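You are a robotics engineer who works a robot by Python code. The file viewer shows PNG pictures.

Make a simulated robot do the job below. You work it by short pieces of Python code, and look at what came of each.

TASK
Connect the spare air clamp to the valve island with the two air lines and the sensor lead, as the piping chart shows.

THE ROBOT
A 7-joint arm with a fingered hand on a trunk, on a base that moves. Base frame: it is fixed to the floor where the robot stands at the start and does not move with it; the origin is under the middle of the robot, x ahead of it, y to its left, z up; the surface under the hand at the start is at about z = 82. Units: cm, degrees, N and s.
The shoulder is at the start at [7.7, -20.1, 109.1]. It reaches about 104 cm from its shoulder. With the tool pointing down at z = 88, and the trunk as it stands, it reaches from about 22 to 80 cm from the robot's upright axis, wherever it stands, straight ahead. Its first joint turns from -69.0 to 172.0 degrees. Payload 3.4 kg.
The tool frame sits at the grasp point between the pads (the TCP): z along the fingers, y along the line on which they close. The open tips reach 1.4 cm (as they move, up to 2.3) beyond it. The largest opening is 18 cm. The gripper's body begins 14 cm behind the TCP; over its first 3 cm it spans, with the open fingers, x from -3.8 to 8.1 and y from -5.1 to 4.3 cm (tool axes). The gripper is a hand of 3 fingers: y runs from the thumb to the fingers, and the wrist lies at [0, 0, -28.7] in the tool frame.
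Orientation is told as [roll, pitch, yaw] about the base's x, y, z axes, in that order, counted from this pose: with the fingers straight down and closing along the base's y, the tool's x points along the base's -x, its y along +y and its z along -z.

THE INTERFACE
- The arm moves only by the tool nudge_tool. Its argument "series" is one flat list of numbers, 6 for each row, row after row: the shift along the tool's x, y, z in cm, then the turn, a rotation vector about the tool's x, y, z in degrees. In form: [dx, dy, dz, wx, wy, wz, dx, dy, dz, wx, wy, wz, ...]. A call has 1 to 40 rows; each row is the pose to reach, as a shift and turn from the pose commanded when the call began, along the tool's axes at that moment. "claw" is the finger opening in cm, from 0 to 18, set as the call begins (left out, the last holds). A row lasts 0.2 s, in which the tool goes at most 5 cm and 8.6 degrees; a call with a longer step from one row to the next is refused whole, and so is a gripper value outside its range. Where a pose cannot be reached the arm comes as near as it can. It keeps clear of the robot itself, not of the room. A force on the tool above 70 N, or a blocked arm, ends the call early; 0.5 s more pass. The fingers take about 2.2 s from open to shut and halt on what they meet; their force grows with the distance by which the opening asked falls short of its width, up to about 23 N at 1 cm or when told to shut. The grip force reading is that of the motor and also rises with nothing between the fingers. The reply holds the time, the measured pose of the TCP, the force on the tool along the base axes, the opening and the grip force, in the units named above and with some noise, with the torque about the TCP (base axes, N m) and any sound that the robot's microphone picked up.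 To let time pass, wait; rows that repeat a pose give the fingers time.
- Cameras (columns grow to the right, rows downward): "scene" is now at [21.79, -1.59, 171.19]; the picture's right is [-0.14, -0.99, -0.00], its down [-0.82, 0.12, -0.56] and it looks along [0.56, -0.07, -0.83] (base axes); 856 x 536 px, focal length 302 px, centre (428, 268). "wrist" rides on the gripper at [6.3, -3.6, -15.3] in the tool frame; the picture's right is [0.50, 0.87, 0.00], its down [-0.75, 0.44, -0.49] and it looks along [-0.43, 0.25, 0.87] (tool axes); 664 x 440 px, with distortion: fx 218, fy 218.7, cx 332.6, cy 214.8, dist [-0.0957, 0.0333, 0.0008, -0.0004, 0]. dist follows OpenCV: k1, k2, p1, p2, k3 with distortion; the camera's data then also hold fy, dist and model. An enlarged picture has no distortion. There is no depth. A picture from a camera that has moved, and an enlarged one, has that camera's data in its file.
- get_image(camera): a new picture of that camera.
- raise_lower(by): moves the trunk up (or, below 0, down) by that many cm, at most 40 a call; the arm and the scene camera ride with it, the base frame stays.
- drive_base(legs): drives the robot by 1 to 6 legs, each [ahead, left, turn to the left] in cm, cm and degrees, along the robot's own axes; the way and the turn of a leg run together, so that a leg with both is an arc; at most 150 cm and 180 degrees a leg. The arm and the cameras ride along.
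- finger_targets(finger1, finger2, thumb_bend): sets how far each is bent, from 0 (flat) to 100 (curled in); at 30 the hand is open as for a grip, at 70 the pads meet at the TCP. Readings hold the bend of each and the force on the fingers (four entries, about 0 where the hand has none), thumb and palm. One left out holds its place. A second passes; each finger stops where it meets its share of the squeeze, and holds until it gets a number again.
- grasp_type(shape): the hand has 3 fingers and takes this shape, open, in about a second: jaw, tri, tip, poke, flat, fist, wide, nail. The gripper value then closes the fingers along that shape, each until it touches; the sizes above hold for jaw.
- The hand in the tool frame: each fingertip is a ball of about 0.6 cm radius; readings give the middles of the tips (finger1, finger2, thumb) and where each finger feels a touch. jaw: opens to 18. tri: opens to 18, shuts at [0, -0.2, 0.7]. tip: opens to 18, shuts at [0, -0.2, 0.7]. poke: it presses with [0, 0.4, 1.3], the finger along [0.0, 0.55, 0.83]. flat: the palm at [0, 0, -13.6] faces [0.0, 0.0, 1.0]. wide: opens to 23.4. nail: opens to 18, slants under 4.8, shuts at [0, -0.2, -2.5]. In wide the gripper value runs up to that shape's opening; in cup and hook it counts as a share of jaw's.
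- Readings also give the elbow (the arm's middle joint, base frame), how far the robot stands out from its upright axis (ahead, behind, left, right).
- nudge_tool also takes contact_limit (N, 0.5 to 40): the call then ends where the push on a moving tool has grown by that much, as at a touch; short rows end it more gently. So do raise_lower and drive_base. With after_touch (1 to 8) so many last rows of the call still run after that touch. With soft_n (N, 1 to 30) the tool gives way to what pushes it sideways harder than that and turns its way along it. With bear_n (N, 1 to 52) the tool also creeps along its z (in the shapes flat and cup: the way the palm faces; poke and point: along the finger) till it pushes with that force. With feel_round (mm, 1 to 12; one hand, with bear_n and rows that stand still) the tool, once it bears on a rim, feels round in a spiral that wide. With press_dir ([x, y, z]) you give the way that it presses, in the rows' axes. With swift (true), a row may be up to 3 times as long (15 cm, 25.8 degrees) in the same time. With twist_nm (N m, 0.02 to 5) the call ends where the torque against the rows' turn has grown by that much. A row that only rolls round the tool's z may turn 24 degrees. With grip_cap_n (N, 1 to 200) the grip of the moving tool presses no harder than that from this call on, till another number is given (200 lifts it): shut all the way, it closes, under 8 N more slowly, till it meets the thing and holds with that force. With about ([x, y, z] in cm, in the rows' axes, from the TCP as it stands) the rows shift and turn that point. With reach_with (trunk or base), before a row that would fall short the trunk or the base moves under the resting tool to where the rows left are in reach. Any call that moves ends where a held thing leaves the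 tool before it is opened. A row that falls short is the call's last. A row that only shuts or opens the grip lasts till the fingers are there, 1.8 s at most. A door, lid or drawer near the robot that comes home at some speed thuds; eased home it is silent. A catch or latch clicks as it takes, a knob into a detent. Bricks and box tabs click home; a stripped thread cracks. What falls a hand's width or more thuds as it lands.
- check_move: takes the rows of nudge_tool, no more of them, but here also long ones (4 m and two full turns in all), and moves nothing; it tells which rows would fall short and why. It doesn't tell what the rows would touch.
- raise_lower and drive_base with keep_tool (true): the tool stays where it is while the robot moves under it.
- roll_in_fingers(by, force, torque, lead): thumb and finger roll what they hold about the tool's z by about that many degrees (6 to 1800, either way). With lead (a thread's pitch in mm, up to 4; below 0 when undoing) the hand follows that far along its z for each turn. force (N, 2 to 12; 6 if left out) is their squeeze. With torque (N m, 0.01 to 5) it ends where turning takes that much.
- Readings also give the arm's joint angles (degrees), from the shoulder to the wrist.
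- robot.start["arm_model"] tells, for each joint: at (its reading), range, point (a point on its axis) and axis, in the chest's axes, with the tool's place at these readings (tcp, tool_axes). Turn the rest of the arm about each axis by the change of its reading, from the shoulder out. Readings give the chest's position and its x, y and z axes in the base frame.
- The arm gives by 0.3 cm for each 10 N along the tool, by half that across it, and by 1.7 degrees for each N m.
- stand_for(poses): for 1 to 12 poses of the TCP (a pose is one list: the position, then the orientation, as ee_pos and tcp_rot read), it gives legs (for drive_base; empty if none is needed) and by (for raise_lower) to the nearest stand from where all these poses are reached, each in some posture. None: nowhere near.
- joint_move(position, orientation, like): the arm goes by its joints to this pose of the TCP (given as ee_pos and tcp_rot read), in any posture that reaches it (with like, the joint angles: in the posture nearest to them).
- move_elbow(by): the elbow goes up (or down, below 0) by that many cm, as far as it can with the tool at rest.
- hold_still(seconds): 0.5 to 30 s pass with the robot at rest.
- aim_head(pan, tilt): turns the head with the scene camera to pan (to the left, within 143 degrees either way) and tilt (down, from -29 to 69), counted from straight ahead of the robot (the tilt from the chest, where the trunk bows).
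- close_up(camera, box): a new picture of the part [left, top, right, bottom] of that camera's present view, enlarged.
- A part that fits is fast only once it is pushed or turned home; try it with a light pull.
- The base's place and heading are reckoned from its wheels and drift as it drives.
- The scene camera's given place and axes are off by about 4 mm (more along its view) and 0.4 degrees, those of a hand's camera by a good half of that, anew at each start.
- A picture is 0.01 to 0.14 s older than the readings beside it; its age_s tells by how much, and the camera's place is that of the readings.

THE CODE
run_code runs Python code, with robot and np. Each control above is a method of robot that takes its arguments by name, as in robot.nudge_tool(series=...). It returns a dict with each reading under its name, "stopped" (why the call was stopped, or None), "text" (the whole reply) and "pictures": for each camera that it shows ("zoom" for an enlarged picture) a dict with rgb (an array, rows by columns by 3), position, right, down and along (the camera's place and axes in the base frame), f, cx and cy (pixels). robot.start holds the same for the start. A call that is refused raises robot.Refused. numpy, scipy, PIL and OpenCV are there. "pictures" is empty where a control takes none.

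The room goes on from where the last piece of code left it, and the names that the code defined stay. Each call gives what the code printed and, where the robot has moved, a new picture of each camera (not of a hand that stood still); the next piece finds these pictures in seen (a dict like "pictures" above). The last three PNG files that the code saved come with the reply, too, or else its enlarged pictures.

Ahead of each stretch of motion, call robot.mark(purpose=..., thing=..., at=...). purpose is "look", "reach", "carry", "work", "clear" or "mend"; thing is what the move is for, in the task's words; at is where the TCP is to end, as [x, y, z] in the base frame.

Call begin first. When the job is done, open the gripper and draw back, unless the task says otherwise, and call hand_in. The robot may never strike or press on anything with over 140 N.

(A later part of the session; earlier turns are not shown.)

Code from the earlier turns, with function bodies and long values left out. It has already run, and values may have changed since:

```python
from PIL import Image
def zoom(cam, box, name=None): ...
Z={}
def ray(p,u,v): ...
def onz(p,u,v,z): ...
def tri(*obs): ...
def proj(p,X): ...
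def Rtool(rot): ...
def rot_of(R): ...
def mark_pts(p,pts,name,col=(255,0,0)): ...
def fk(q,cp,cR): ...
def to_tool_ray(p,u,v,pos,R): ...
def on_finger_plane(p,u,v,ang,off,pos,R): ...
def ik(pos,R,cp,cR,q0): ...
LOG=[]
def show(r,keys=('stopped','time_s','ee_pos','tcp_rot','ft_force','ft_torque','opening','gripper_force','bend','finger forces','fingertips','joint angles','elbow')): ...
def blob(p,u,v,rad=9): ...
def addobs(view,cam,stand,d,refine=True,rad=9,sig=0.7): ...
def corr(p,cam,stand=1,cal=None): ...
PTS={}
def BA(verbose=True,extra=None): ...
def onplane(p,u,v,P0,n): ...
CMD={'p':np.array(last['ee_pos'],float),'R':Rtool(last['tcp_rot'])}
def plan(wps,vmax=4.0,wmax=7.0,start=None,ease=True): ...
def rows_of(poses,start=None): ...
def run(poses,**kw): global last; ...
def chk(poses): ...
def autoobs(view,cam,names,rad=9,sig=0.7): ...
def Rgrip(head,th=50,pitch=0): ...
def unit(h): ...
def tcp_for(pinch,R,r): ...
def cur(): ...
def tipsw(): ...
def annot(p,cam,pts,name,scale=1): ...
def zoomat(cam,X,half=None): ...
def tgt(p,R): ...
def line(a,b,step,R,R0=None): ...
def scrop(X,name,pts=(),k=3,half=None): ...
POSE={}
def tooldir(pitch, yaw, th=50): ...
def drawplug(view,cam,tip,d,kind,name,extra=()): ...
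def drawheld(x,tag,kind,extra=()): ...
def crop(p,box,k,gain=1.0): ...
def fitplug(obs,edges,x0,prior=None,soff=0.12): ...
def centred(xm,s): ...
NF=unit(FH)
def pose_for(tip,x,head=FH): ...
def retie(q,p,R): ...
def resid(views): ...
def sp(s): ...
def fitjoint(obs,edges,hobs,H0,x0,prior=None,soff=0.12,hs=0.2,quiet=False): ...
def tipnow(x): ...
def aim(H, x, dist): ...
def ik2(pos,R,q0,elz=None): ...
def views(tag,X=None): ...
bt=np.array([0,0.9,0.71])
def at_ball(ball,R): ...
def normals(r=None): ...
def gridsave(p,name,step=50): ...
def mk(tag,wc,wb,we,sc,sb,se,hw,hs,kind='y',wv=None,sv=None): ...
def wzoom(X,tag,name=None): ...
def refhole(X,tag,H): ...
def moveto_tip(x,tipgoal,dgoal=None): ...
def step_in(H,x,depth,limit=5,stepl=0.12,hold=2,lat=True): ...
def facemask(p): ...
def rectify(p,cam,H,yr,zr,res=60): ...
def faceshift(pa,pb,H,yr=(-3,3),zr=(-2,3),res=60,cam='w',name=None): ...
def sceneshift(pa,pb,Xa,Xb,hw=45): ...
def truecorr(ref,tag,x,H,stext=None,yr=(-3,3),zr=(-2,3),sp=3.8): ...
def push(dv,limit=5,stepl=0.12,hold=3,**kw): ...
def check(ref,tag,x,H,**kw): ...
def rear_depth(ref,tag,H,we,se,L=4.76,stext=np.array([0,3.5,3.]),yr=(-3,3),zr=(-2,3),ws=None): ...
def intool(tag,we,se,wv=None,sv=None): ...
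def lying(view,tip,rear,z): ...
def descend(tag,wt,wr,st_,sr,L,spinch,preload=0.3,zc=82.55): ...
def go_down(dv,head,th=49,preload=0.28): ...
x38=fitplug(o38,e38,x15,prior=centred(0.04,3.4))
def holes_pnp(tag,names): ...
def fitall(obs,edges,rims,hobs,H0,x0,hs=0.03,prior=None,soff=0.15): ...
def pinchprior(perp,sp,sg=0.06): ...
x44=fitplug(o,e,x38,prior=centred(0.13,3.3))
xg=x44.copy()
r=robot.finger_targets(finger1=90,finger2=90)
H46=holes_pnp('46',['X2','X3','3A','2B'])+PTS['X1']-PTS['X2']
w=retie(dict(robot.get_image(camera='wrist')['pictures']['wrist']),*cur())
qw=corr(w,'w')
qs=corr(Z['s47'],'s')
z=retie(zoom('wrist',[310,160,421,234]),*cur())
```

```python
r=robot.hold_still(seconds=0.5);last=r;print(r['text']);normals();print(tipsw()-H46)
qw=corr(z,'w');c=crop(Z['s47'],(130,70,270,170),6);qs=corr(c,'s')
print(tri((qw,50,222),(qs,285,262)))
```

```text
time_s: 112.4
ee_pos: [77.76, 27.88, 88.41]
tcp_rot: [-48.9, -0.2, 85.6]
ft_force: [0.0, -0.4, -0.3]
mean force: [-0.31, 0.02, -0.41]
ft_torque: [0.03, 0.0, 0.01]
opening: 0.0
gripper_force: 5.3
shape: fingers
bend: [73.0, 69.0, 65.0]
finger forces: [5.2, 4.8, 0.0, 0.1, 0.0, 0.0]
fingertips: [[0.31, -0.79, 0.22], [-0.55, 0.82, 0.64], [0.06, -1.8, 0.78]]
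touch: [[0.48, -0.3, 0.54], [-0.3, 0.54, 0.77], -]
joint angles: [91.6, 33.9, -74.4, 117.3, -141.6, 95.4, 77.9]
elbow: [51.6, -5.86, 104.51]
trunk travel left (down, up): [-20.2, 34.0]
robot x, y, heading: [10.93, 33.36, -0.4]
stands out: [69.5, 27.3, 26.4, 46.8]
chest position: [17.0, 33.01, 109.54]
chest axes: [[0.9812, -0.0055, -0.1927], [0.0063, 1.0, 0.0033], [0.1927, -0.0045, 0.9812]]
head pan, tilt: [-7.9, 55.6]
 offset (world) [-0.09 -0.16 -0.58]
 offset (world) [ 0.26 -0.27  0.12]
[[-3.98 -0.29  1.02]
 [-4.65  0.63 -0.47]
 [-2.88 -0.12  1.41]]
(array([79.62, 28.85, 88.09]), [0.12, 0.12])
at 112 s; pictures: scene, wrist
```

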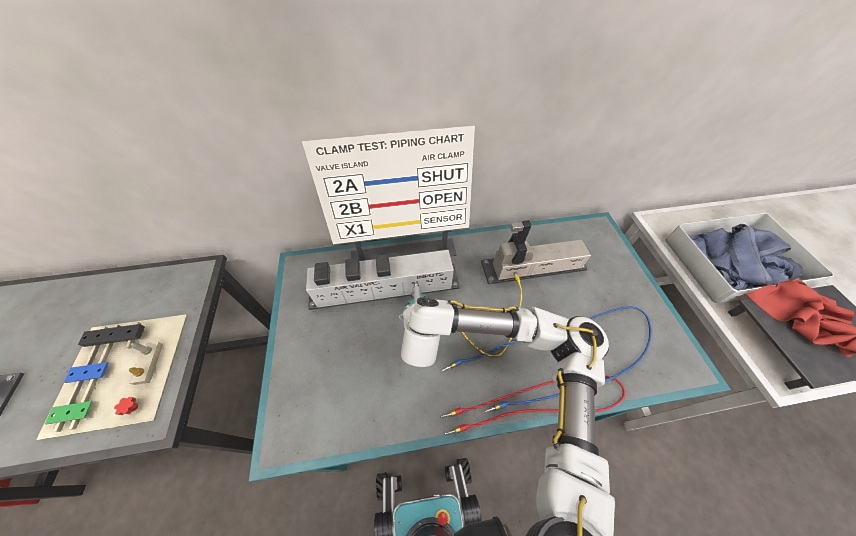

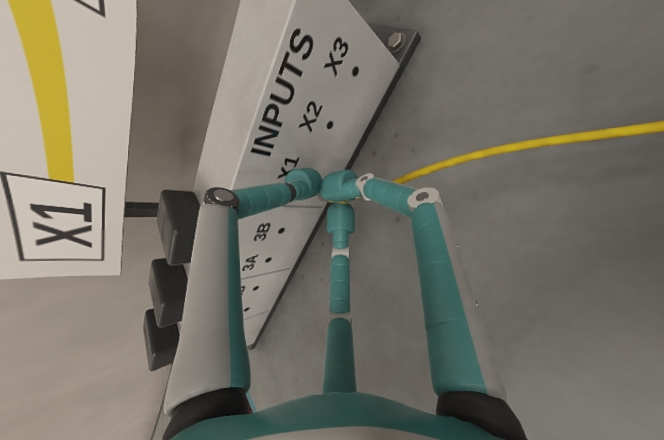

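```python
p,R=cur();offs=CMD['p']-p
g=np.array([74.6,30.2,84.0])
ps=plan([(CMD['p']+[-1.6,0.9,-1.6],Rgrip(0,49)),(g+offs+[0,0,0.8],Rgrip(6,49)),(g+offs,Rgrip(6,49))],vmax=1.7)
robot.mark(purpose='mend',thing='sensor lead',at=list(g))
r=run(ps);show(r,('stopped','ee_pos','ft_force','finger forces','fingertips'));print(tipsw())
r=robot.finger_targets(finger1=64,finger2=64,thumb_bend=65);last=r;print(r['mean force'],r['finger forces'],r['fingertips']);print(tipsw())
views('48')
```

```text
stopped : stopped in row 2: the held thing left the tool; the commanded pose is now the measured one
ee_pos : [77.67, 27.73, 88.32]
ft_force : [-0.8, 0.3, -0.9]
finger forces : [0.1, 0.1, 0.0, 0.1, 0.0, 0.1]
fingertips : [[-0.1, -0.64, 0.19], [-0.23, 0.41, 0.33], [0.06, -1.8, 0.78]]
[[78.24 27.79 88.68]
 [77.67 27.96 87.8 ]
 [79.43 27.53 89.17]]
[-0.38, -0.01, 0.01] [0.0, 0.1, 0.0, 0.0, 0.0, 0.0] [[1.71, 0.96, 0.73], [-1.71, 1.03, 0.7], [0.06, -1.8, 0.78]]
[[77.5  26.14 87.2 ]
 [77.69 29.55 87.18]
 [79.47 27.63 89.26]]
at 114 s; pictures: scene, wrist, a.png, b.png
```

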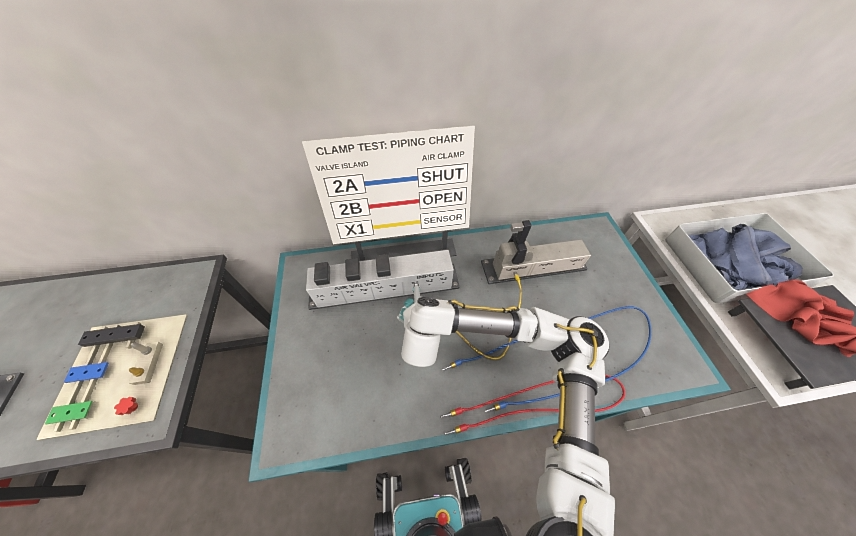

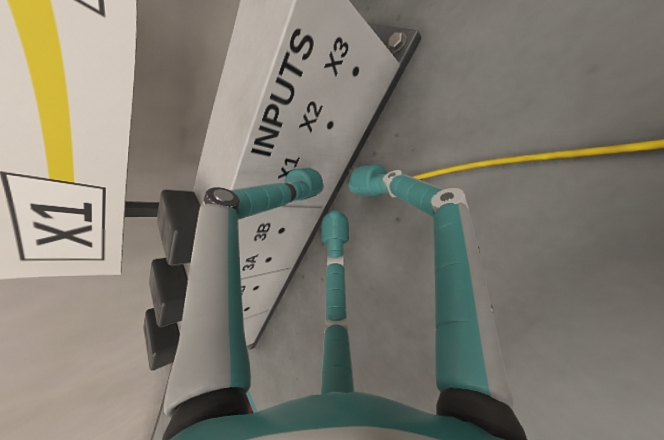

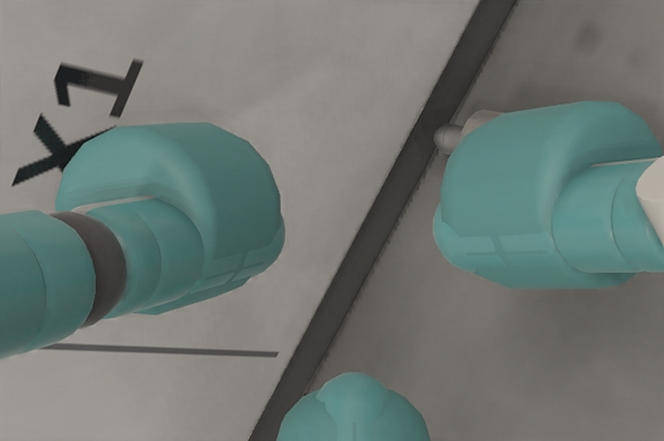

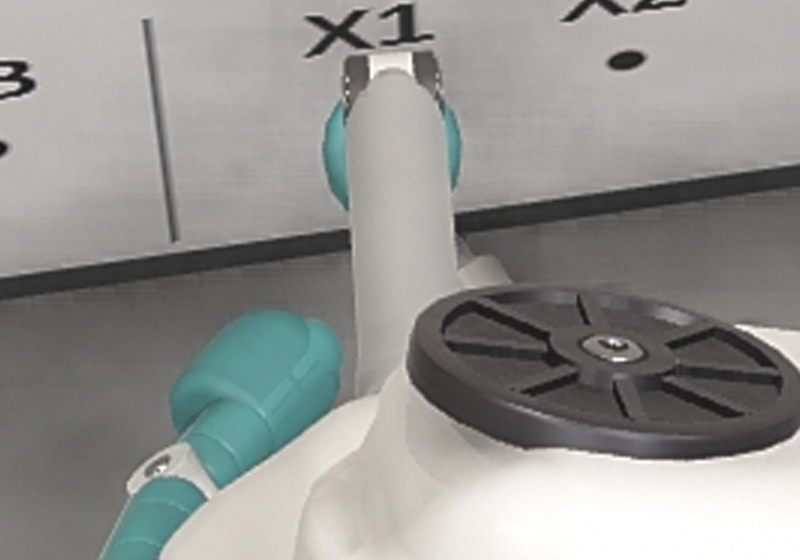

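```python
import inspect
print(CMD, cur())
```

```text
{'p': array([77.67, 27.73, 88.32]), 'R': array([[-0.07, -0.65,  0.75],
       [-1.  ,  0.05, -0.05],
       [-0.01, -0.75, -0.66]])} (array([77.71, 27.83, 88.41]), array([[-0.07, -0.65,  0.75],
       [-1.  ,  0.05, -0.05],
       [-0.01, -0.75, -0.66]]))
at 114 s; pictures: none, as the robot has not moved
```

```python
w=robot.get_image(camera='wrist')['pictures']['wrist'];s=robot.get_image(camera='scene')['pictures']['scene']
Image.fromarray(w['rgb']).resize((1328,880),Image.BICUBIC).save('a.png')
Image.fromarray(s['rgb']).resize((1712,1072),Image.BICUBIC).save('b.png')
Image.fromarray(Z['s48']['rgb']).save('c.png')
print(last['fingertips'],last['finger forces'] if 'finger forces' in last else None, last.keys())
```

```text
[[1.71, 0.96, 0.73], [-1.71, 1.03, 0.7], [0.06, -1.8, 0.78]] [0.0, 0.1, 0.0, 0.0, 0.0, 0.0] dict_keys(['stopped', 'text', 'time_s', 'ee_pos', 'tcp_rot', 'ft_force', 'mean force', 'ft_torque', 'opening', 'gripper_force', 'shape', 'bend', 'finger forces', 'fingertips', 'joint angles', 'elbow', 'trunk travel left (down, up)', 'robot x, y, heading', 'stands out', 'chest position', 'chest axes', 'head pan, tilt', 'pictures'])
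at 114 s; pictures: a.png, b.png, c.png
```

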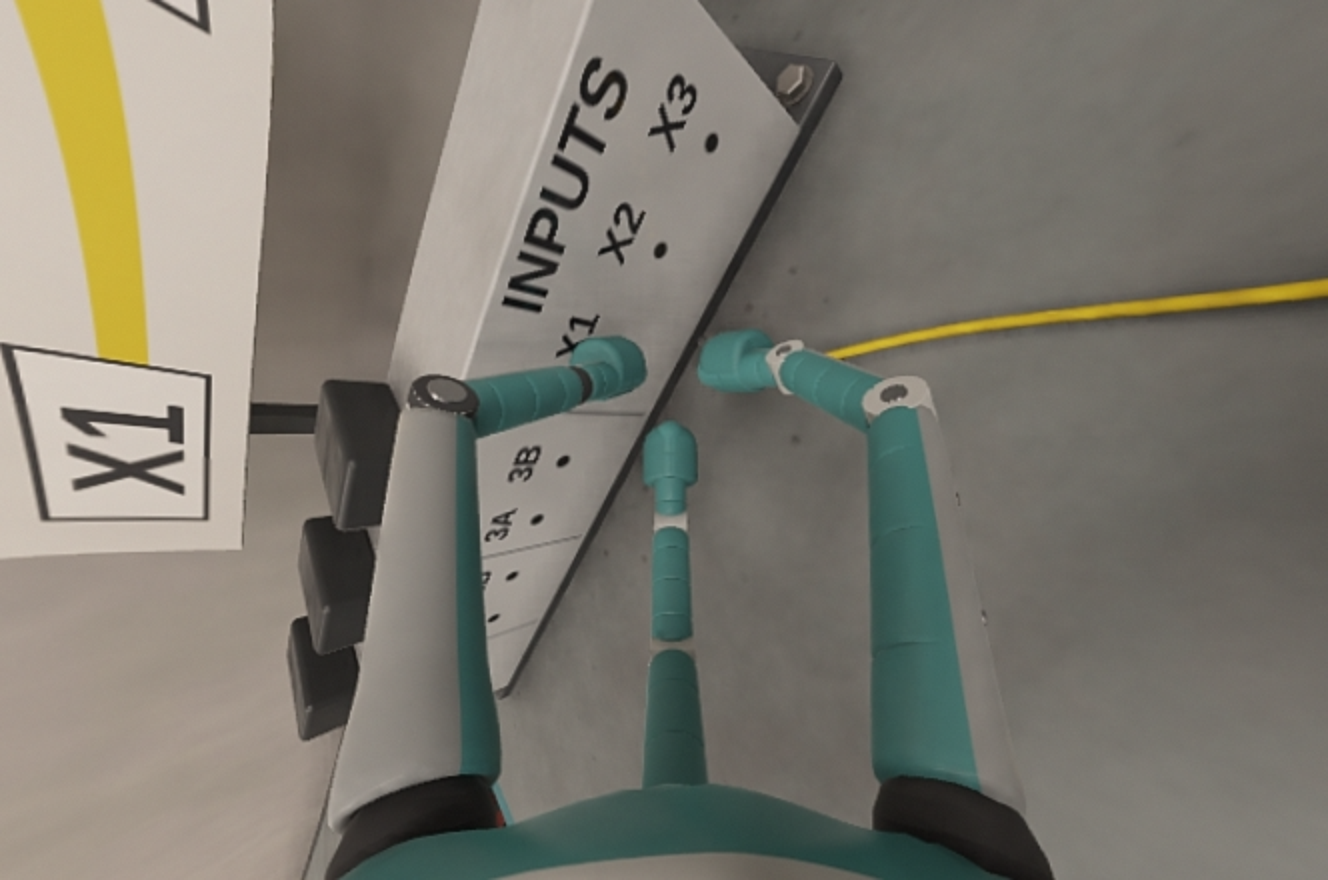

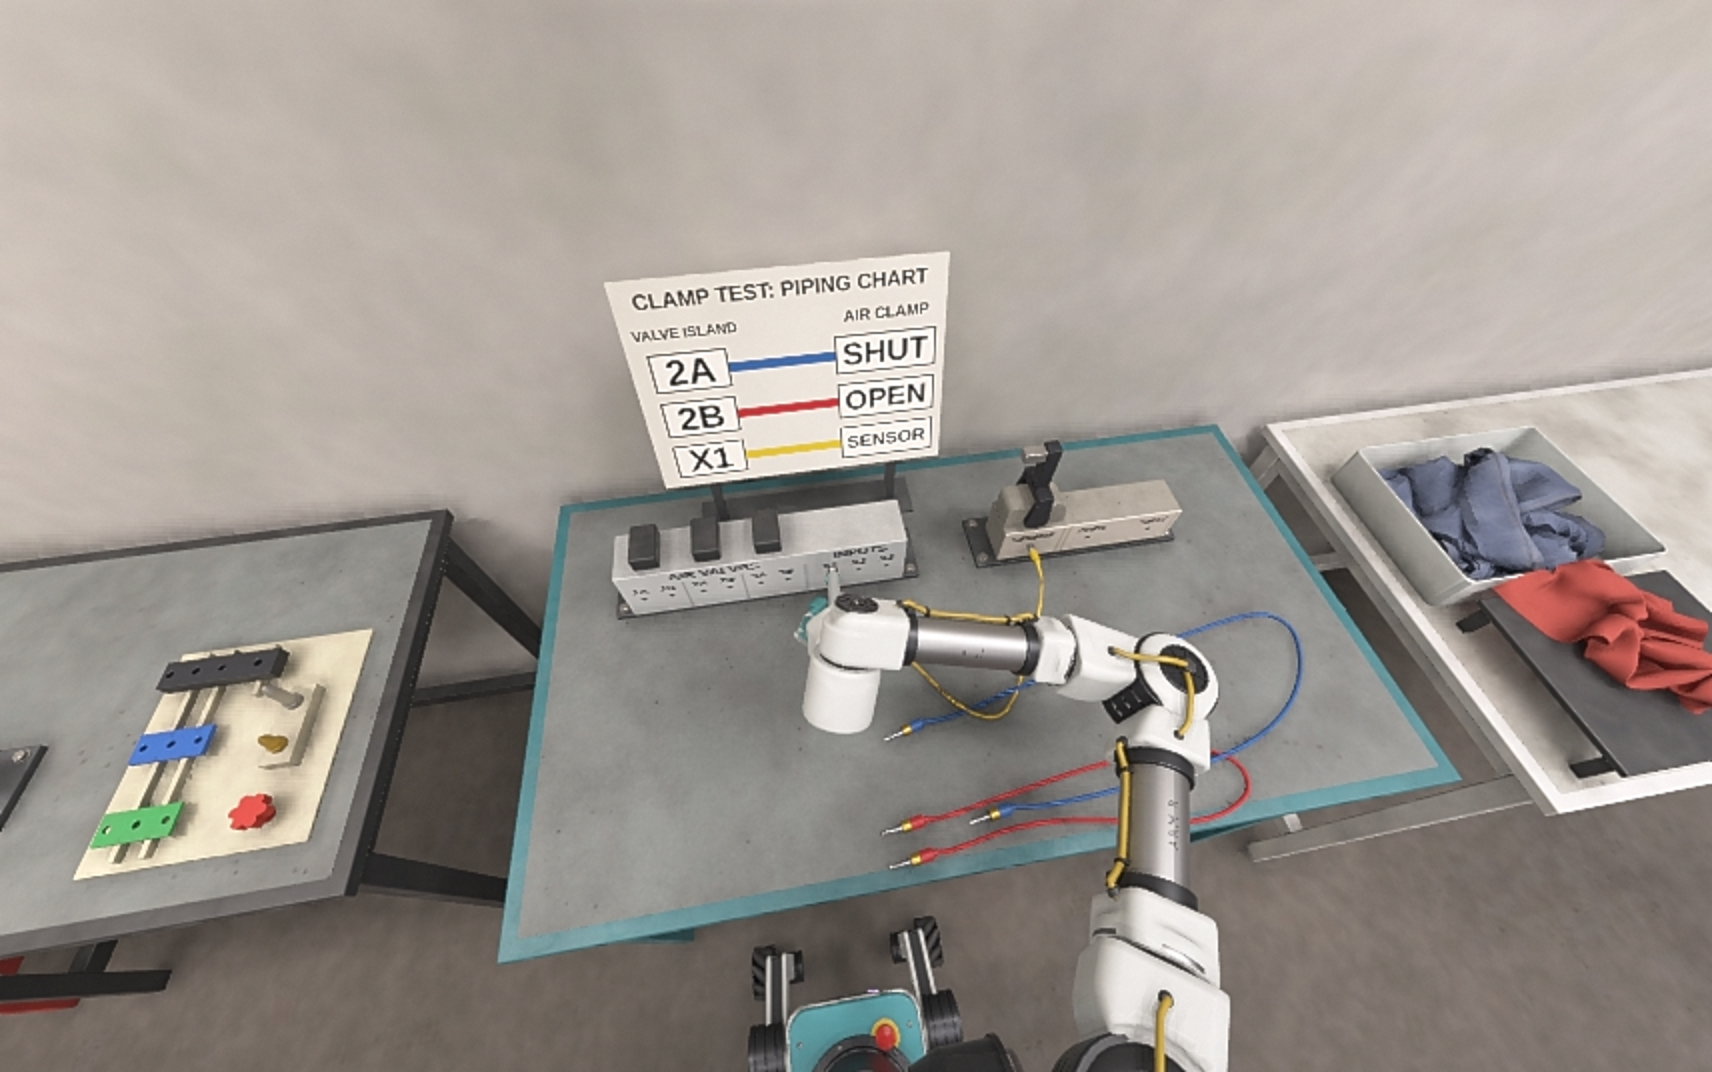

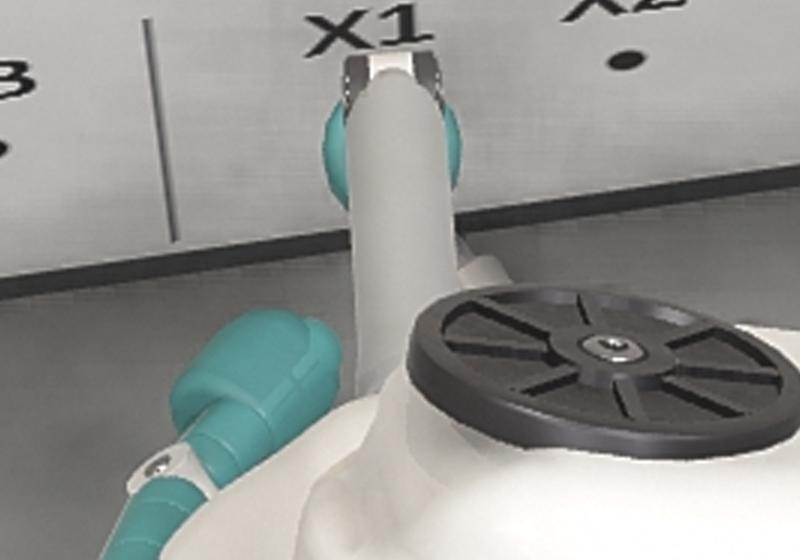

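```python
q=corr(w,'w')
for u,v in [(830,355),(900,341),(1000,324),(1150,305),(1328,288)]:
    print(onz(q,u/2,v/2,82.15))
print(onz(corr(Z['w48'],'w'),436,137,82.5))
qs=corr(Z['s48'],'s');print(onz(qs,458,240,82.5),onz(qs,483,268,82.5))
print(x44,x38)
```

```text
[75.7  23.33 82.15]
[73.54 21.37 82.15]
[70.96 19.17 82.15]
[68.   16.93 82.15]
[65.8  15.56 82.15]
[82.32 26.65 82.5 ]
[82.09 26.41 82.5 ] [81.43 26.03 82.5 ]
[-0.07 -1.93  3.01  0.73  3.06] [ 0.15 -2.05  3.1   2.75 -1.66]
at 114 s; pictures: none, as the robot has not moved
```

```python
head=23;T=np.array([82.3,26.6,82.6]);g=T-3.5*unit(head);g[2]=82.7
Rg=Rgrip(head,49)
robot.mark(purpose='mend',thing='sensor lead, free plug',at=(g-Rg@bt).tolist())
b=g+np.array([0,0,2.2])-0.6*unit(head)
ps=plan([(b-Rg@bt,Rg)],vmax=1.2,wmax=6)
r=run(ps,claw=2.35,contact_limit=8);show(r,('stopped','ee_pos','tcp_rot','fingertips','joint angles'))
views('49',g+1.2*unit(head))
```

```text
stopped : None
ee_pos : [78.63, 25.08, 86.14]
tcp_rot : [-48.9, 0.0, 113.0]
fingertips : [[1.55, 0.97, 0.69], [-1.57, 0.93, 0.74], [0.06, -1.8, 0.78]]
joint angles : [87.5, 52.5, -74.1, 116.2, -128.1, 60.9, 45.2]
at 116 s; pictures: scene, wrist, a.png, b.png
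```

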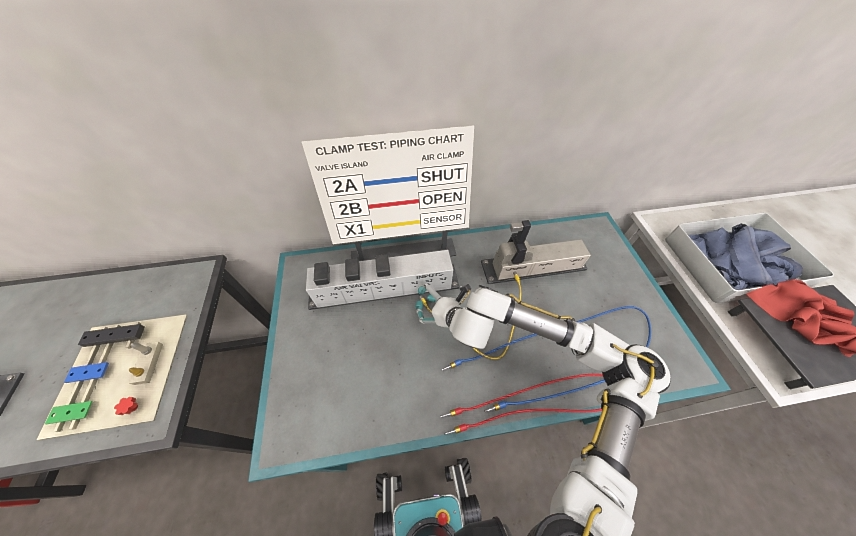

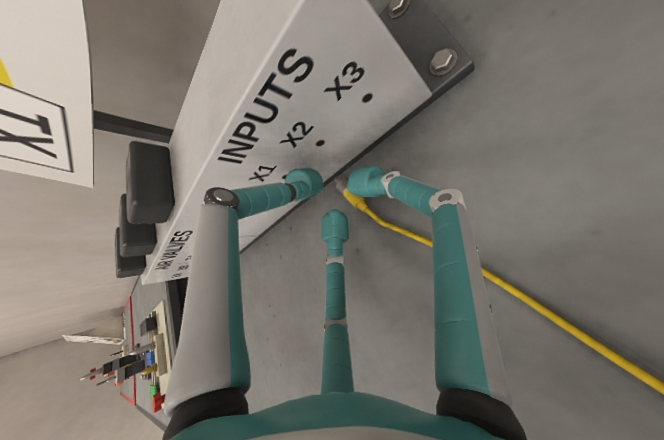

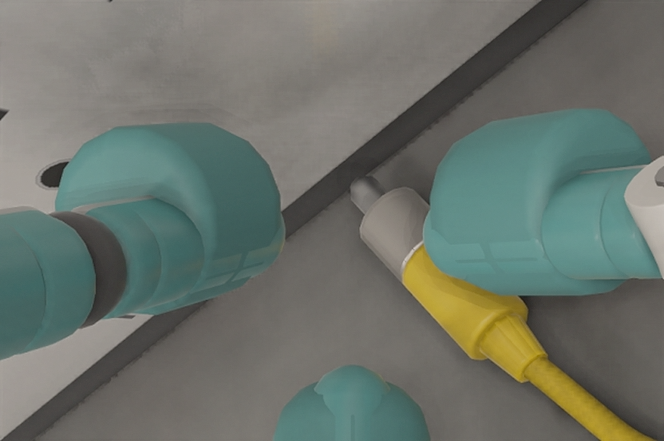

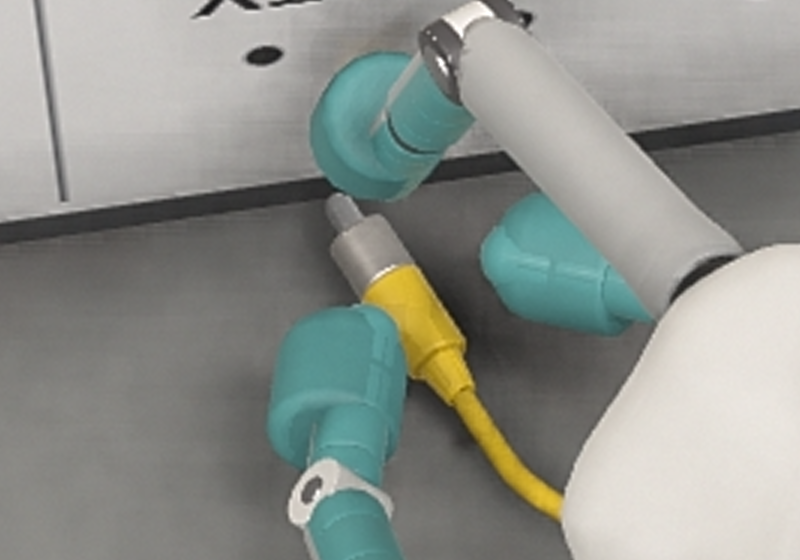

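```python
dv,head=descend('49',(361,184),(535,368),(335,198),(461,395),4.76,3.5)
lying('w49',(361,184),(535,368),82.55);lying('s49',(335,198),(461,395),82.55)
print(holes_pnp.__doc__)
```

```text
tri [82.24 26.62 82.37] [0.0, 0.0] wrist on z [82.13 26.5  82.55]
tri [77.85 24.92 82.35] [0.01, 0.01] wrist on z [77.79 24.81 82.55]
heading 21.1856438305282 len 4.700704317410527 goal [79.   25.37 82.7 ] shift [ 0.42  0.31 -2.3 ]
tip [82.13 26.5  82.55] rear [77.79 24.81 82.55] len 4.66 heading 21.3
tip [82.13 26.63 82.55] rear [77.76 24.94 82.55] len 4.69 heading 21.2
None
at 116 s; pictures: none, as the robot has not moved
```

```python
r=go_down(dv+np.array([-.03,.02,0]),head,49,0.6)
views('50')
```

```text
None [-1.09, -0.49, 7.0] [3.9, 4.0, 0.0, 0.0, 0.1, 0.0] [[1.51, 0.7, 0.71], [-1.49, 0.67, 0.68], [0.06, -1.8, 0.78]]
 offset (world) [ 0.26  0.36 -0.64]
 offset (world) [ 0.42 -0.01 -0.73]
[[79.62 24.16 82.55]
 [78.54 26.96 82.6 ]
 [80.67 26.12 84.41]]
at 119 s; pictures: scene, wrist, a.png, b.png
```

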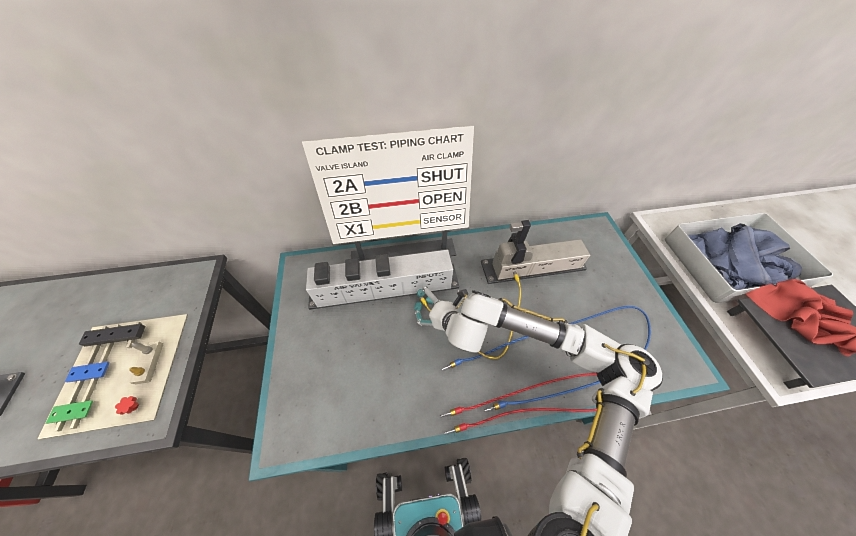

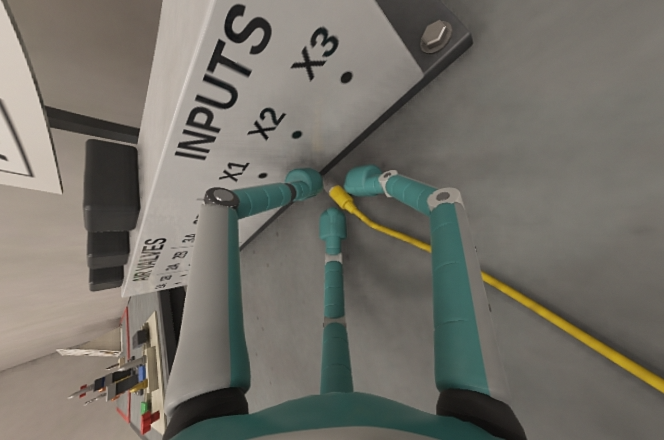

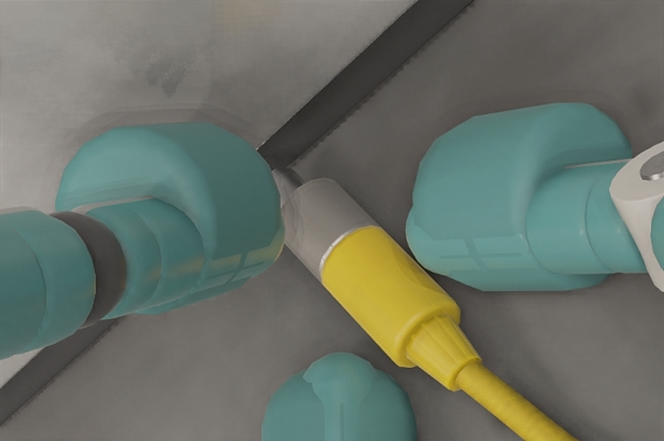

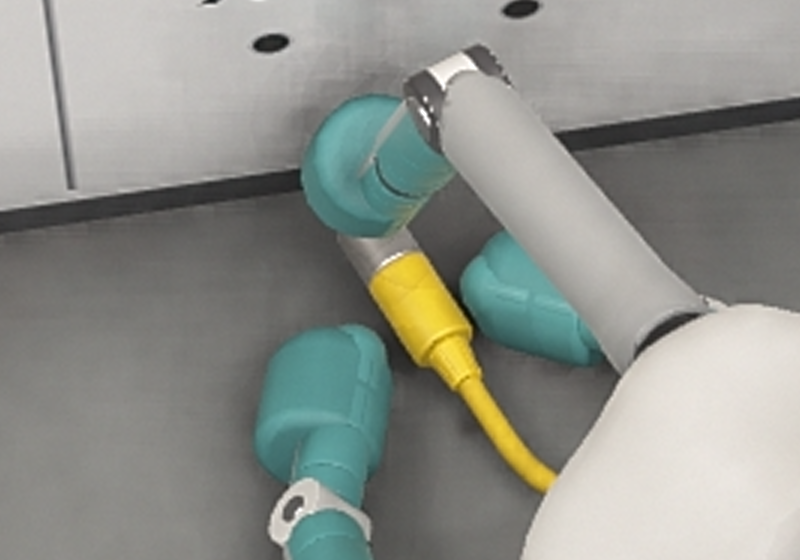

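```python
r=robot.finger_targets(finger1=73,finger2=73,thumb_bend=65);last=r
show(r,('ft_force','bend','finger forces','fingertips','touch'));normals();print(tipsw())
views('51')
```

```text
ft_force : [0.5, 0.1, 2.3]
bend : [68.0, 69.0, 65.0]
finger forces : [5.8, 5.6, 0.0, 0.0, 0.0, 0.1]
fingertips : [[1.02, 0.33, 0.63], [-0.97, 0.39, 0.59], [0.06, -1.8, 0.78]]
touch : [[0.54, 0.43, 0.77], [-0.61, 0.35, 0.81], None]
 offset (world) [-0.14  0.46 -0.17]
 offset (world) [ 0.31 -0.27 -0.11]
[[79.69 24.74 82.68]
 [78.9  26.57 82.66]
 [80.75 26.19 84.19]]
at 120 s; pictures: scene, wrist, a.png, b.png
```

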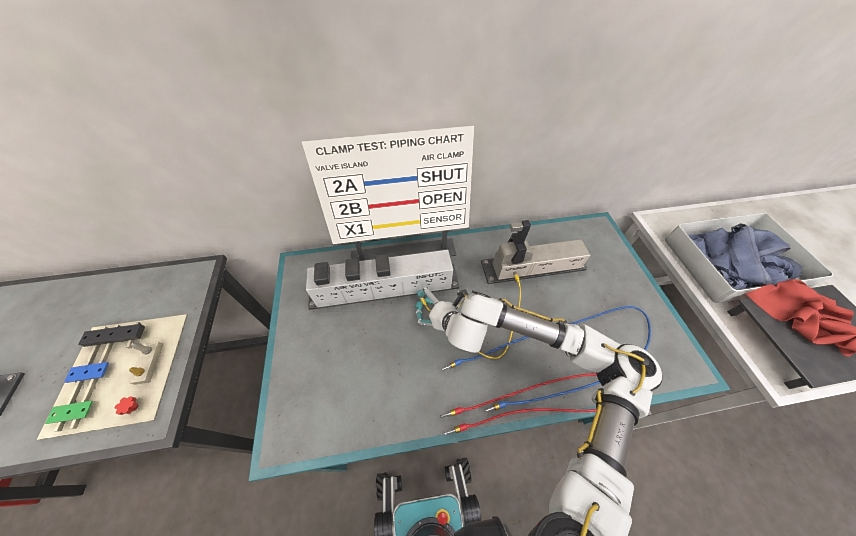

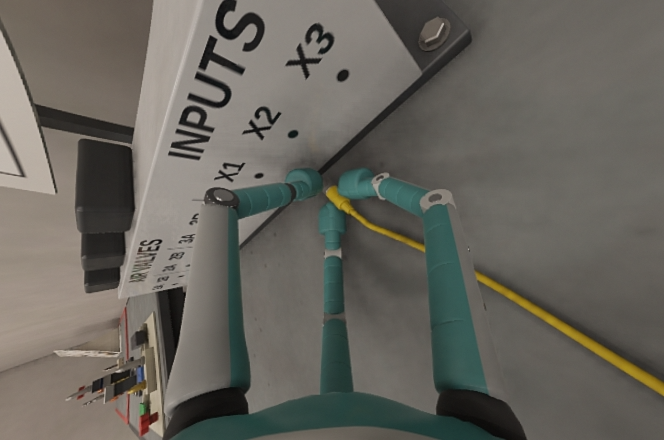

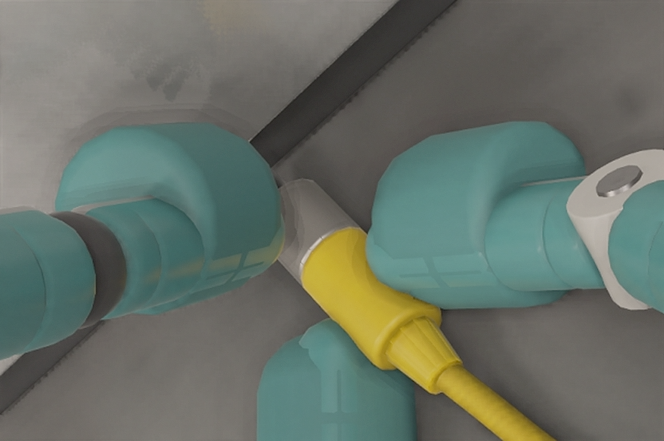

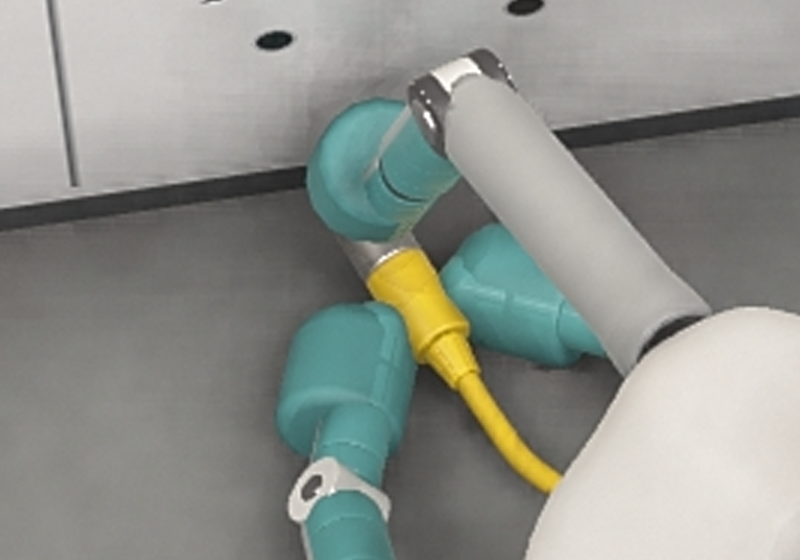

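```python
for i,l in enumerate(LOG):
    ft=np.array(l['fingertips']);ff=l['finger forces']
    if max(ff[:2])>1.5 or ff[4]>1.5:
        R=Rtool(l['tcp_rot']);t=l.get('touch')
        off=[np.round(R@(np.array(c)-ft[k]),2).tolist() if c is not None else None for k,c in enumerate(t)] if t else None
        print(i,l['time_s'],np.round(l['ee_pos'],1),'gap %.2f'%np.linalg.norm(ft[0]-ft[1]),ft[:2,1],ff[:2],ff[4],l['bend'],off, np.round(l['ft_force'],1))
```

```text
3 18.2 [56.6 18.2 89.2] gap 1.81 [0.06 0.08] [7.4, 6.9] 1.5 [70.0, 69.0, 68.0] [[-0.36, 0.05, -0.26], [0.25, -0.03, -0.11], [-0.09, -0.05, -0.56]] [ 1.  -0.8  0.1]
4 21.9 [76.9 -5.3 88.5] gap 1.81 [0.06 0.08] [6.9, 6.8] 1.0 [70.0, 70.0, 68.0] [[0.05, 0.44, -0.17], [-0.08, -0.16, -0.09], [-0.11, 0.04, -0.63]] [-0.5 -0.1  0.6]
5 23.6 [78.3 -5.4 88.9] gap 1.81 [0.06 0.08] [6.8, 6.8] 1.1 [70.0, 70.0, 68.0] [[0.07, 0.44, -0.21], [0.0, -0.47, -0.18], [-0.1, 0.01, -0.67]] [0.4 0.3 0.6]
9 35.8 [79.4 -5.5 83.9] gap 3.11 [0.93 0.88] [2.9, 2.4] 0.0 [65.0, 65.0, 65.0] [[-0.49, -0.67, -0.66], [-0.25, 0.71, -0.75], None] [1.2 1.1 5.2]
10 38.2 [79.4 -5.5 83.8] gap 3.08 [0.7  0.76] [4.4, 4.4] 0.0 [65.0, 65.0, 65.0] [[0.52, 0.11, -0.84], [0.24, -0.24, -0.62], None] [-1.2 -0.1  8.9]
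11 40.9 [77.5 -5.3 88.2] gap 1.97 [0.55 0.52] [4.5, 4.5] 0.1 [68.0, 68.0, 65.0] [[0.02, 0.41, 0.06], [0.09, -0.45, 0.02], None] [0.6 0.6 0.2]
12 43.3 [78.5 -5.2 88.5] gap 1.99 [ 0.04 -0.01] [8.0, 7.8] 0.3 [69.0, 70.0, 66.0] [[0.03, 0.44, -0.11], [-0.06, -0.29, -0.09], None] [-0.3 -0.1 -0.2]
13 44.5 [78.5 -5.5 88.5] gap 1.99 [ 0.04 -0.01] [8.0, 7.8] 0.2 [69.0, 70.0, 66.0] [[0.04, 0.41, -0.1], [-0.03, -0.4, -0.07], None] [-0.2 -0.1 -0.5]
14 45.4 [78.8 -5.3 88.5] gap 1.99 [ 0.04 -0.01] [8.0, 7.8] 0.2 [69.0, 70.0, 66.0] [[0.09, 0.37, -0.08], [0.02, -0.37, -0.2], None] [ 0.8  0.7 -0.6]
15 47.0 [79.  -5.2 88.5] gap 1.92 [0.21 0.07] [8.5, 8.1] 0.0 [69.0, 69.0, 66.0] [[0.14, 0.47, -0.07], [-0.02, -0.35, -0.19], None] [-4.7  0.9 -0.8]
16 48.4 [79.3 -5.4 88.6] gap 2.03 [0.29 0.27] [8.6, 8.2] 0.0 [69.0, 69.0, 66.0] [[0.08, 0.38, -0.02], [0.14, -0.33, -0.12], None] [-5.4 -0.3 -0.1]
17 50.0 [79.5 -5.4 88.7] gap 2.03 [0.29 0.27] [8.7, 8.5] 0.0 [69.0, 69.0, 66.0] [[-0.01, 0.52, -0.18], [0.08, -0.4, -0.19], None] [-6.9 -0.1  0.2]
18 51.5 [79.6 -5.4 88.9] gap 1.90 [0.56 0.41] [8.6, 8.7] 0.0 [69.0, 69.0, 66.0] [[0.02, 0.23, 0.05], [0.04, -0.35, -0.1], None] [-8.9  0.4  0. ]
19 54.0 [80.2 -5.3 88.8] gap 1.72 [0.39 0.44] [7.8, 7.2] 0.1 [69.0, 69.0, 69.0] [[0.15, 0.49, -0.49], [0.26, -0.2, -0.42], None] [-5.9 -0.7  0.4]
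20 55.5 [80.  -5.3 88.7] gap 1.75 [0.17 0.02] [7.3, 6.6] 0.0 [70.0, 70.0, 69.0] [[0.18, 0.28, -0.48], [0.16, -0.21, -0.48], None] [ 1.2 -0.5  1. ]
23 60.5 [78.6 -5.3 88.1] gap 1.71 [0.62 0.47] [6.4, 5.8] 6.8 [68.0, 69.0, 68.0] [[0.25, 0.4, 0.16], [0.37, -0.26, -0.01], [-0.03, -0.01, -0.39]] [-2.5  0.9  1.6]
24 61.3 [78.5 -5.3 88.2] gap 1.72 [0.62 0.61] [5.4, 5.7] 4.1 [68.0, 69.0, 69.0] [[0.27, 0.41, 0.05], [0.35, -0.33, 0.11], [0.05, -0.02, -0.32]] [-4.5  0.5 -0.8]
25 64.1 [78.8 -5.3 88.2] gap 1.69 [0.77 0.62] [16.2, 13.8] 9.4 [68.0, 68.0, 69.0] [[0.17, 0.28, -0.04], [0.19, -0.24, -0.02], [0.12, 0.01, -0.32]] [-15.8  -0.5  -0.4]
26 66.4 [78.9 -5.2 88.8] gap 1.79 [0.82 0.68] [9.5, 7.5] 2.0 [67.0, 68.0, 71.0] [[0.21, 0.32, 0.0], [0.05, -0.23, 0.01], [0.02, 0.11, -0.34]] [-9.9 -0.2  0.6]
27 68.7 [79.4 -5.2 88.9] gap 1.71 [0.94 0.69] [20.0, 16.6] 8.0 [68.0, 68.0, 73.0] [[0.34, 0.28, 0.1], [0.18, -0.26, -0.14], [0.12, -0.15, -0.48]] [-14.8  -0.6   0.2]
31 76.2 [79.9 -5.1 88.2] gap 1.69 [0.56 0.51] [20.4, 18.8] 21.2 [68.0, 69.0, 67.0] [[-0.04, 0.31, 0.17], [0.05, -0.4, 0.16], [-0.1, -0.01, -0.25]] [ 2.2 -0.4  1.2]
32 78.3 [80.3 -5.2 88.4] gap 1.63 [0.52 0.64] [24.1, 22.8] 19.4 [68.0, 69.0, 68.0] [[-0.13, 0.25, 0.03], [0.04, -0.3, 0.14], [-0.01, -0.11, -0.22]] [-11.3  -0.3  -1.1]
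33 80.0 [80.  -5.3 88.5] gap 1.63 [0.51 0.52] [21.9, 19.5] 17.8 [68.0, 69.0, 68.0] [[0.04, 0.33, 0.21], [-0.01, -0.23, 0.08], [0.06, -0.0, -0.41]] [ 8.2  0.2 -0.9]
36 87.5 [51.  20.6 83.8] gap 3.09 [0.81 0.71] [1.7, 1.9] 0.1 [65.0, 65.0, 65.0] [[-0.27, 0.49, -0.78], [0.27, 0.27, -0.89], None] [ 0.7 -0.6  3.9]
37 88.9 [50.9 20.6 83.7] gap 3.09 [0.68 0.66] [4.6, 5.2] 0.1 [65.0, 66.0, 65.0] [[-0.22, 0.48, -0.83], [0.2, 0.36, -0.72], None] [0.7 1.2 9.4]
38 91.5 [52.4 21.3 88.7] gap 1.93 [0.57 0.54] [4.3, 4.1] 0.0 [68.0, 68.0, 65.0] [[-0.41, 0.06, -0.03], [0.31, 0.02, -0.08], None] [0.3 0.4 0.1]
39 96.2 [76.3 27.9 88.4] gap 1.84 [0.18 0.16] [7.3, 7.2] 0.0 [69.0, 70.0, 65.0] [[-0.07, 0.34, -0.07], [0.01, -0.35, -0.09], None] [ 0.1  0.6 -0.1]
40 98.5 [78.3 27.8 88.7] gap 1.82 [0.18 0.18] [6.1, 5.5] 0.1 [69.0, 70.0, 65.0] [[-0.06, 0.35, -0.14], [-0.06, -0.42, -0.23], None] [ 0.  -1.  -0.3]
41 100.2 [76.4 32.1 83.9] gap 1.65 [0.18 0.23] [6.5, 6.2] 0.0 [69.0, 70.0, 65.0] [[0.28, 0.25, -0.54], [0.3, -0.34, -0.45], None] [-0.3  0.1 -0.9]
42 101.0 [76.1 31.3 84. ] gap 1.65 [0.18 0.23] [6.3, 6.3] 0.0 [69.0, 70.0, 65.0] [[0.26, 0.27, -0.53], [0.27, -0.3, -0.42], None] [-0.1 -0.2 -0.4]
44 104.9 [76.2 31.3 83.5] gap 2.47 [0.42 0.54] [0.4, 2.0] 0.0 [67.0, 68.0, 64.0] [[0.18, 0.35, -0.65], [0.35, -0.02, -0.69], None] [-0.4  0.   1.5]
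45 106.7 [76.  31.2 83.2] gap 2.51 [0.25 0.14] [2.6, 5.2] 0.0 [68.0, 68.0, 64.0] [[-0.0, -0.54, -0.58], [-0.12, 0.17, -0.74], None] [ 0.8 -0.5  6.7]
46 109.6 [77.8 27.9 88.4] gap 2.17 [0.76 0.33] [5.6, 5.6] 0.0 [67.0, 69.0, 65.0] [[0.01, 0.37, 0.07], [-0.02, -0.46, -0.12], None] [0.9 0.1 0.4]
49 119.0 [79.  25.5 83.6] gap 3.00 [0.7  0.67] [3.9, 4.0] 0.1 [66.0, 66.0, 65.0] [[0.26, 0.36, -0.64], [0.42, -0.01, -0.73], None] [0.1 0.2 7.6]
at 120 s; pictures: none, as the robot has not moved
```

```python
gridsave_src=inspect.getsource(gridsave);print(gridsave_src);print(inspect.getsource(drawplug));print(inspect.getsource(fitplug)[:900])
H=holes_pnp('51',['X1','X2','X3']);print(H)
E,Et,e=intool('51',(450,378),(468,381));print(E,Et,e)
p,R=POSE['51'];d=unit(22.0);t=E+4.76*d
drawplug('w51','w',t,d,'y','a.png',[H]);drawplug('s51','s',t,d,'y','b.png',[H])
```

```text
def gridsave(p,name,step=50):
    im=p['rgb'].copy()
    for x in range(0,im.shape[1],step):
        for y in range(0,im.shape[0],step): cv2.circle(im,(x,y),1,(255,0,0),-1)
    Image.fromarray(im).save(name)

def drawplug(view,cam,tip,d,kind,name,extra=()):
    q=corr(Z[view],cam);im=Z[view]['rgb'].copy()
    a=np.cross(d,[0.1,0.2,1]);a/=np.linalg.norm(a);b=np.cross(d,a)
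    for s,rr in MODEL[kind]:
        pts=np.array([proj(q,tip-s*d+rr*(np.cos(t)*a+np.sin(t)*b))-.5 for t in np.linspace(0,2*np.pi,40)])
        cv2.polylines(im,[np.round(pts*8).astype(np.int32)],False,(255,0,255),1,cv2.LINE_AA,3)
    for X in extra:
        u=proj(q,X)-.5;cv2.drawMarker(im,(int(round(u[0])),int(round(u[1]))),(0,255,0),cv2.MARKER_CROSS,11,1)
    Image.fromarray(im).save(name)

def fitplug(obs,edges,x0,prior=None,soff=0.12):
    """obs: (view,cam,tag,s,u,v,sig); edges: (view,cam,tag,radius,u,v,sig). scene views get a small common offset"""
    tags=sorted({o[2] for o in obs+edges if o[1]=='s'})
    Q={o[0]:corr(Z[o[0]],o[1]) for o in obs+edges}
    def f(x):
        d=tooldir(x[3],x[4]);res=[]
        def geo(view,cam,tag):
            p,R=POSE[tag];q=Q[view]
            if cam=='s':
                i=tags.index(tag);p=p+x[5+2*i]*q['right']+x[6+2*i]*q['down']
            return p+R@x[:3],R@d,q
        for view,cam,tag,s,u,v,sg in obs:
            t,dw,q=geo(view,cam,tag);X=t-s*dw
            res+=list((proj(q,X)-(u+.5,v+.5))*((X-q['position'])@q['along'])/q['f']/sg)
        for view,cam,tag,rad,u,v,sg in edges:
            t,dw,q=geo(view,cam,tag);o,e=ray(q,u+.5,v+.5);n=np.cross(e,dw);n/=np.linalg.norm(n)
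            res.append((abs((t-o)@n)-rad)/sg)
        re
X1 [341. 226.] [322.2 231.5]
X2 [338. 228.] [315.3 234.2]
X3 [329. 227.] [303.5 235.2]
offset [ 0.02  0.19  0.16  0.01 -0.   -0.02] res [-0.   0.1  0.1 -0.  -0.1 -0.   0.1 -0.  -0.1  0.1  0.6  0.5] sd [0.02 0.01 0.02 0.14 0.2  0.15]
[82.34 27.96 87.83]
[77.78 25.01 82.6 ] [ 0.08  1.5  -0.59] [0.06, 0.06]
at 120 s; pictures: a.png, b.png
```

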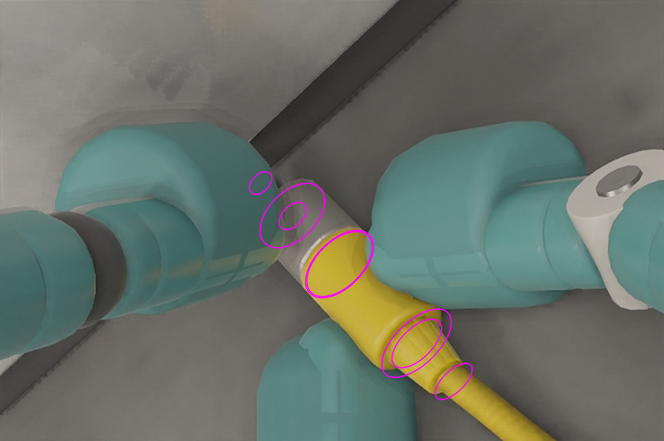

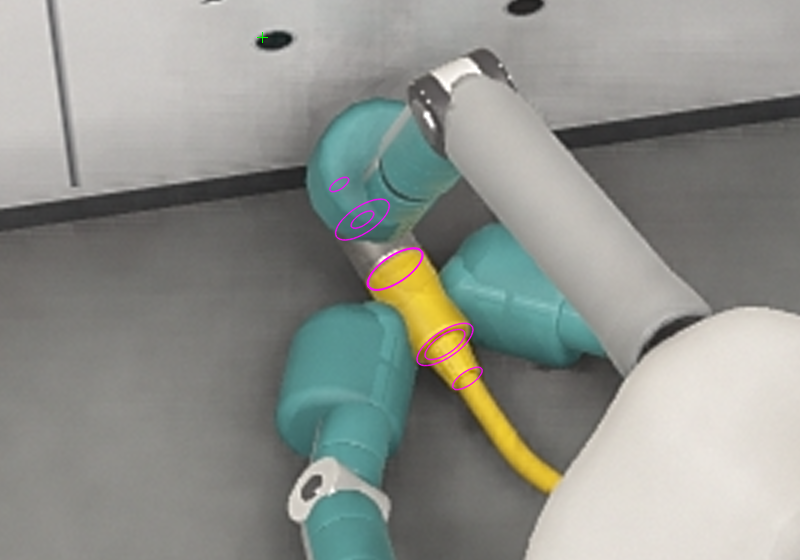

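```python
p,R=POSE['51'];t=E+4.76*unit(21.0);dt=R.T@unit(21.0)
xt=R.T@(t-p)+np.array([0,0.19,0.03]);d0=Rgrip(0,50)@dt
x=np.r_[xt,np.degrees(np.arcsin(d0[2])),np.degrees(np.arctan2(d0[1],d0[0]))];print('in hand',x)
x[3]=0.5*(x[3]+1.0)
HX=np.array([82.34,27.77,87.68])
goal=HX-0.45*NF
t0=CMD['p']+CMD['R']@x[:3];print('cmd tip now',t0)
wps=[pose_for([t0[0]-0.2,t0[1]-0.05,83.4],x,20),pose_for([81.55,27.4,86.4],x,6),pose_for(goal,x)]
ps=plan(wps,vmax=1.5,wmax=5);print(len(ps))
def quick(tag,names):
    POSE[tag]=cur();p,R=POSE[tag]
    Z['w'+tag]=retie(zoom('wrist',[276,148,387,222]),p,R)
    Z['wf'+tag]=retie(zoom('wrist',[250,100,416,210]),p,R)
robot.mark(purpose='carry',thing='sensor lead, free plug to X1',at=wps[-1][0].tolist())
r=robot.finger_targets(thumb_bend=61);last=r;show(r,('ft_force','bend','finger forces','fingertips'))
if min(r['finger forces'][:2])>4:
    r=run(ps);show(r,('stopped','time_s','ee_pos','tcp_rot','ft_force','finger forces','fingertips'));normals()
    views('52')
    H=holes_pnp('52',['X2','X3','3A','3B'])+PTS['X1']-PTS['X2'];print(H,tipnow(x))
    drawheld(x,'52','y',[H]);Image.fromarray(Z['w52']['rgb']).save('c.png')
```

```text
in hand [ 0.1  -1.44  3.03  1.   -0.3 ]
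cmd tip now [82.02 26.42 82.24]
7
ft_force : [0.1, 0.3, 2.2]
bend : [68.0, 69.0, 61.0]
finger forces : [5.9, 5.7, 0.0, 0.1, 0.0, 0.0]
fingertips : [[1.02, 0.33, 0.63], [-0.97, 0.39, 0.59], [-0.01, -2.67, 0.84]]
stopped : None
time_s : 122.6
ee_pos : [78.7, 28.0, 88.71]
tcp_rot : [-49.3, 0.3, 90.7]
ft_force : [0.2, -0.9, 0.0]
finger forces : [4.8, 4.7, 0.1, 0.0, 0.0, 0.0]
fingertips : [[0.93, 0.52, 0.71], [-0.99, 0.47, 0.63], [-0.01, -2.67, 0.84]]
 offset (world) [-0.07  0.36 -0.05]
 offset (world) [ 0.06 -0.43 -0.18]
X2 [329. 227.] [320.1 229.6]
X3 [325. 227.] [317.1 228.1]
3A [340. 214.] [331.7 218.4]
3B [338. 218.] [327.8 222. ]
offset [-0.02  0.09  0.15  0.03 -0.   -0.06] res [ 0.3  0.1 -0.4 -0.1 -0.5 -0.1  0.6  0.2  0.1 -0.  -0.3 -0.1  0.3  0.5] sd [0.03 0.01 0.03 0.12 0.2  0.11]
[82.3  27.86 87.82] [81.94 27.93 87.82]
at 123 s; pictures: scene, wrist, a.png, b.png, c.png
```

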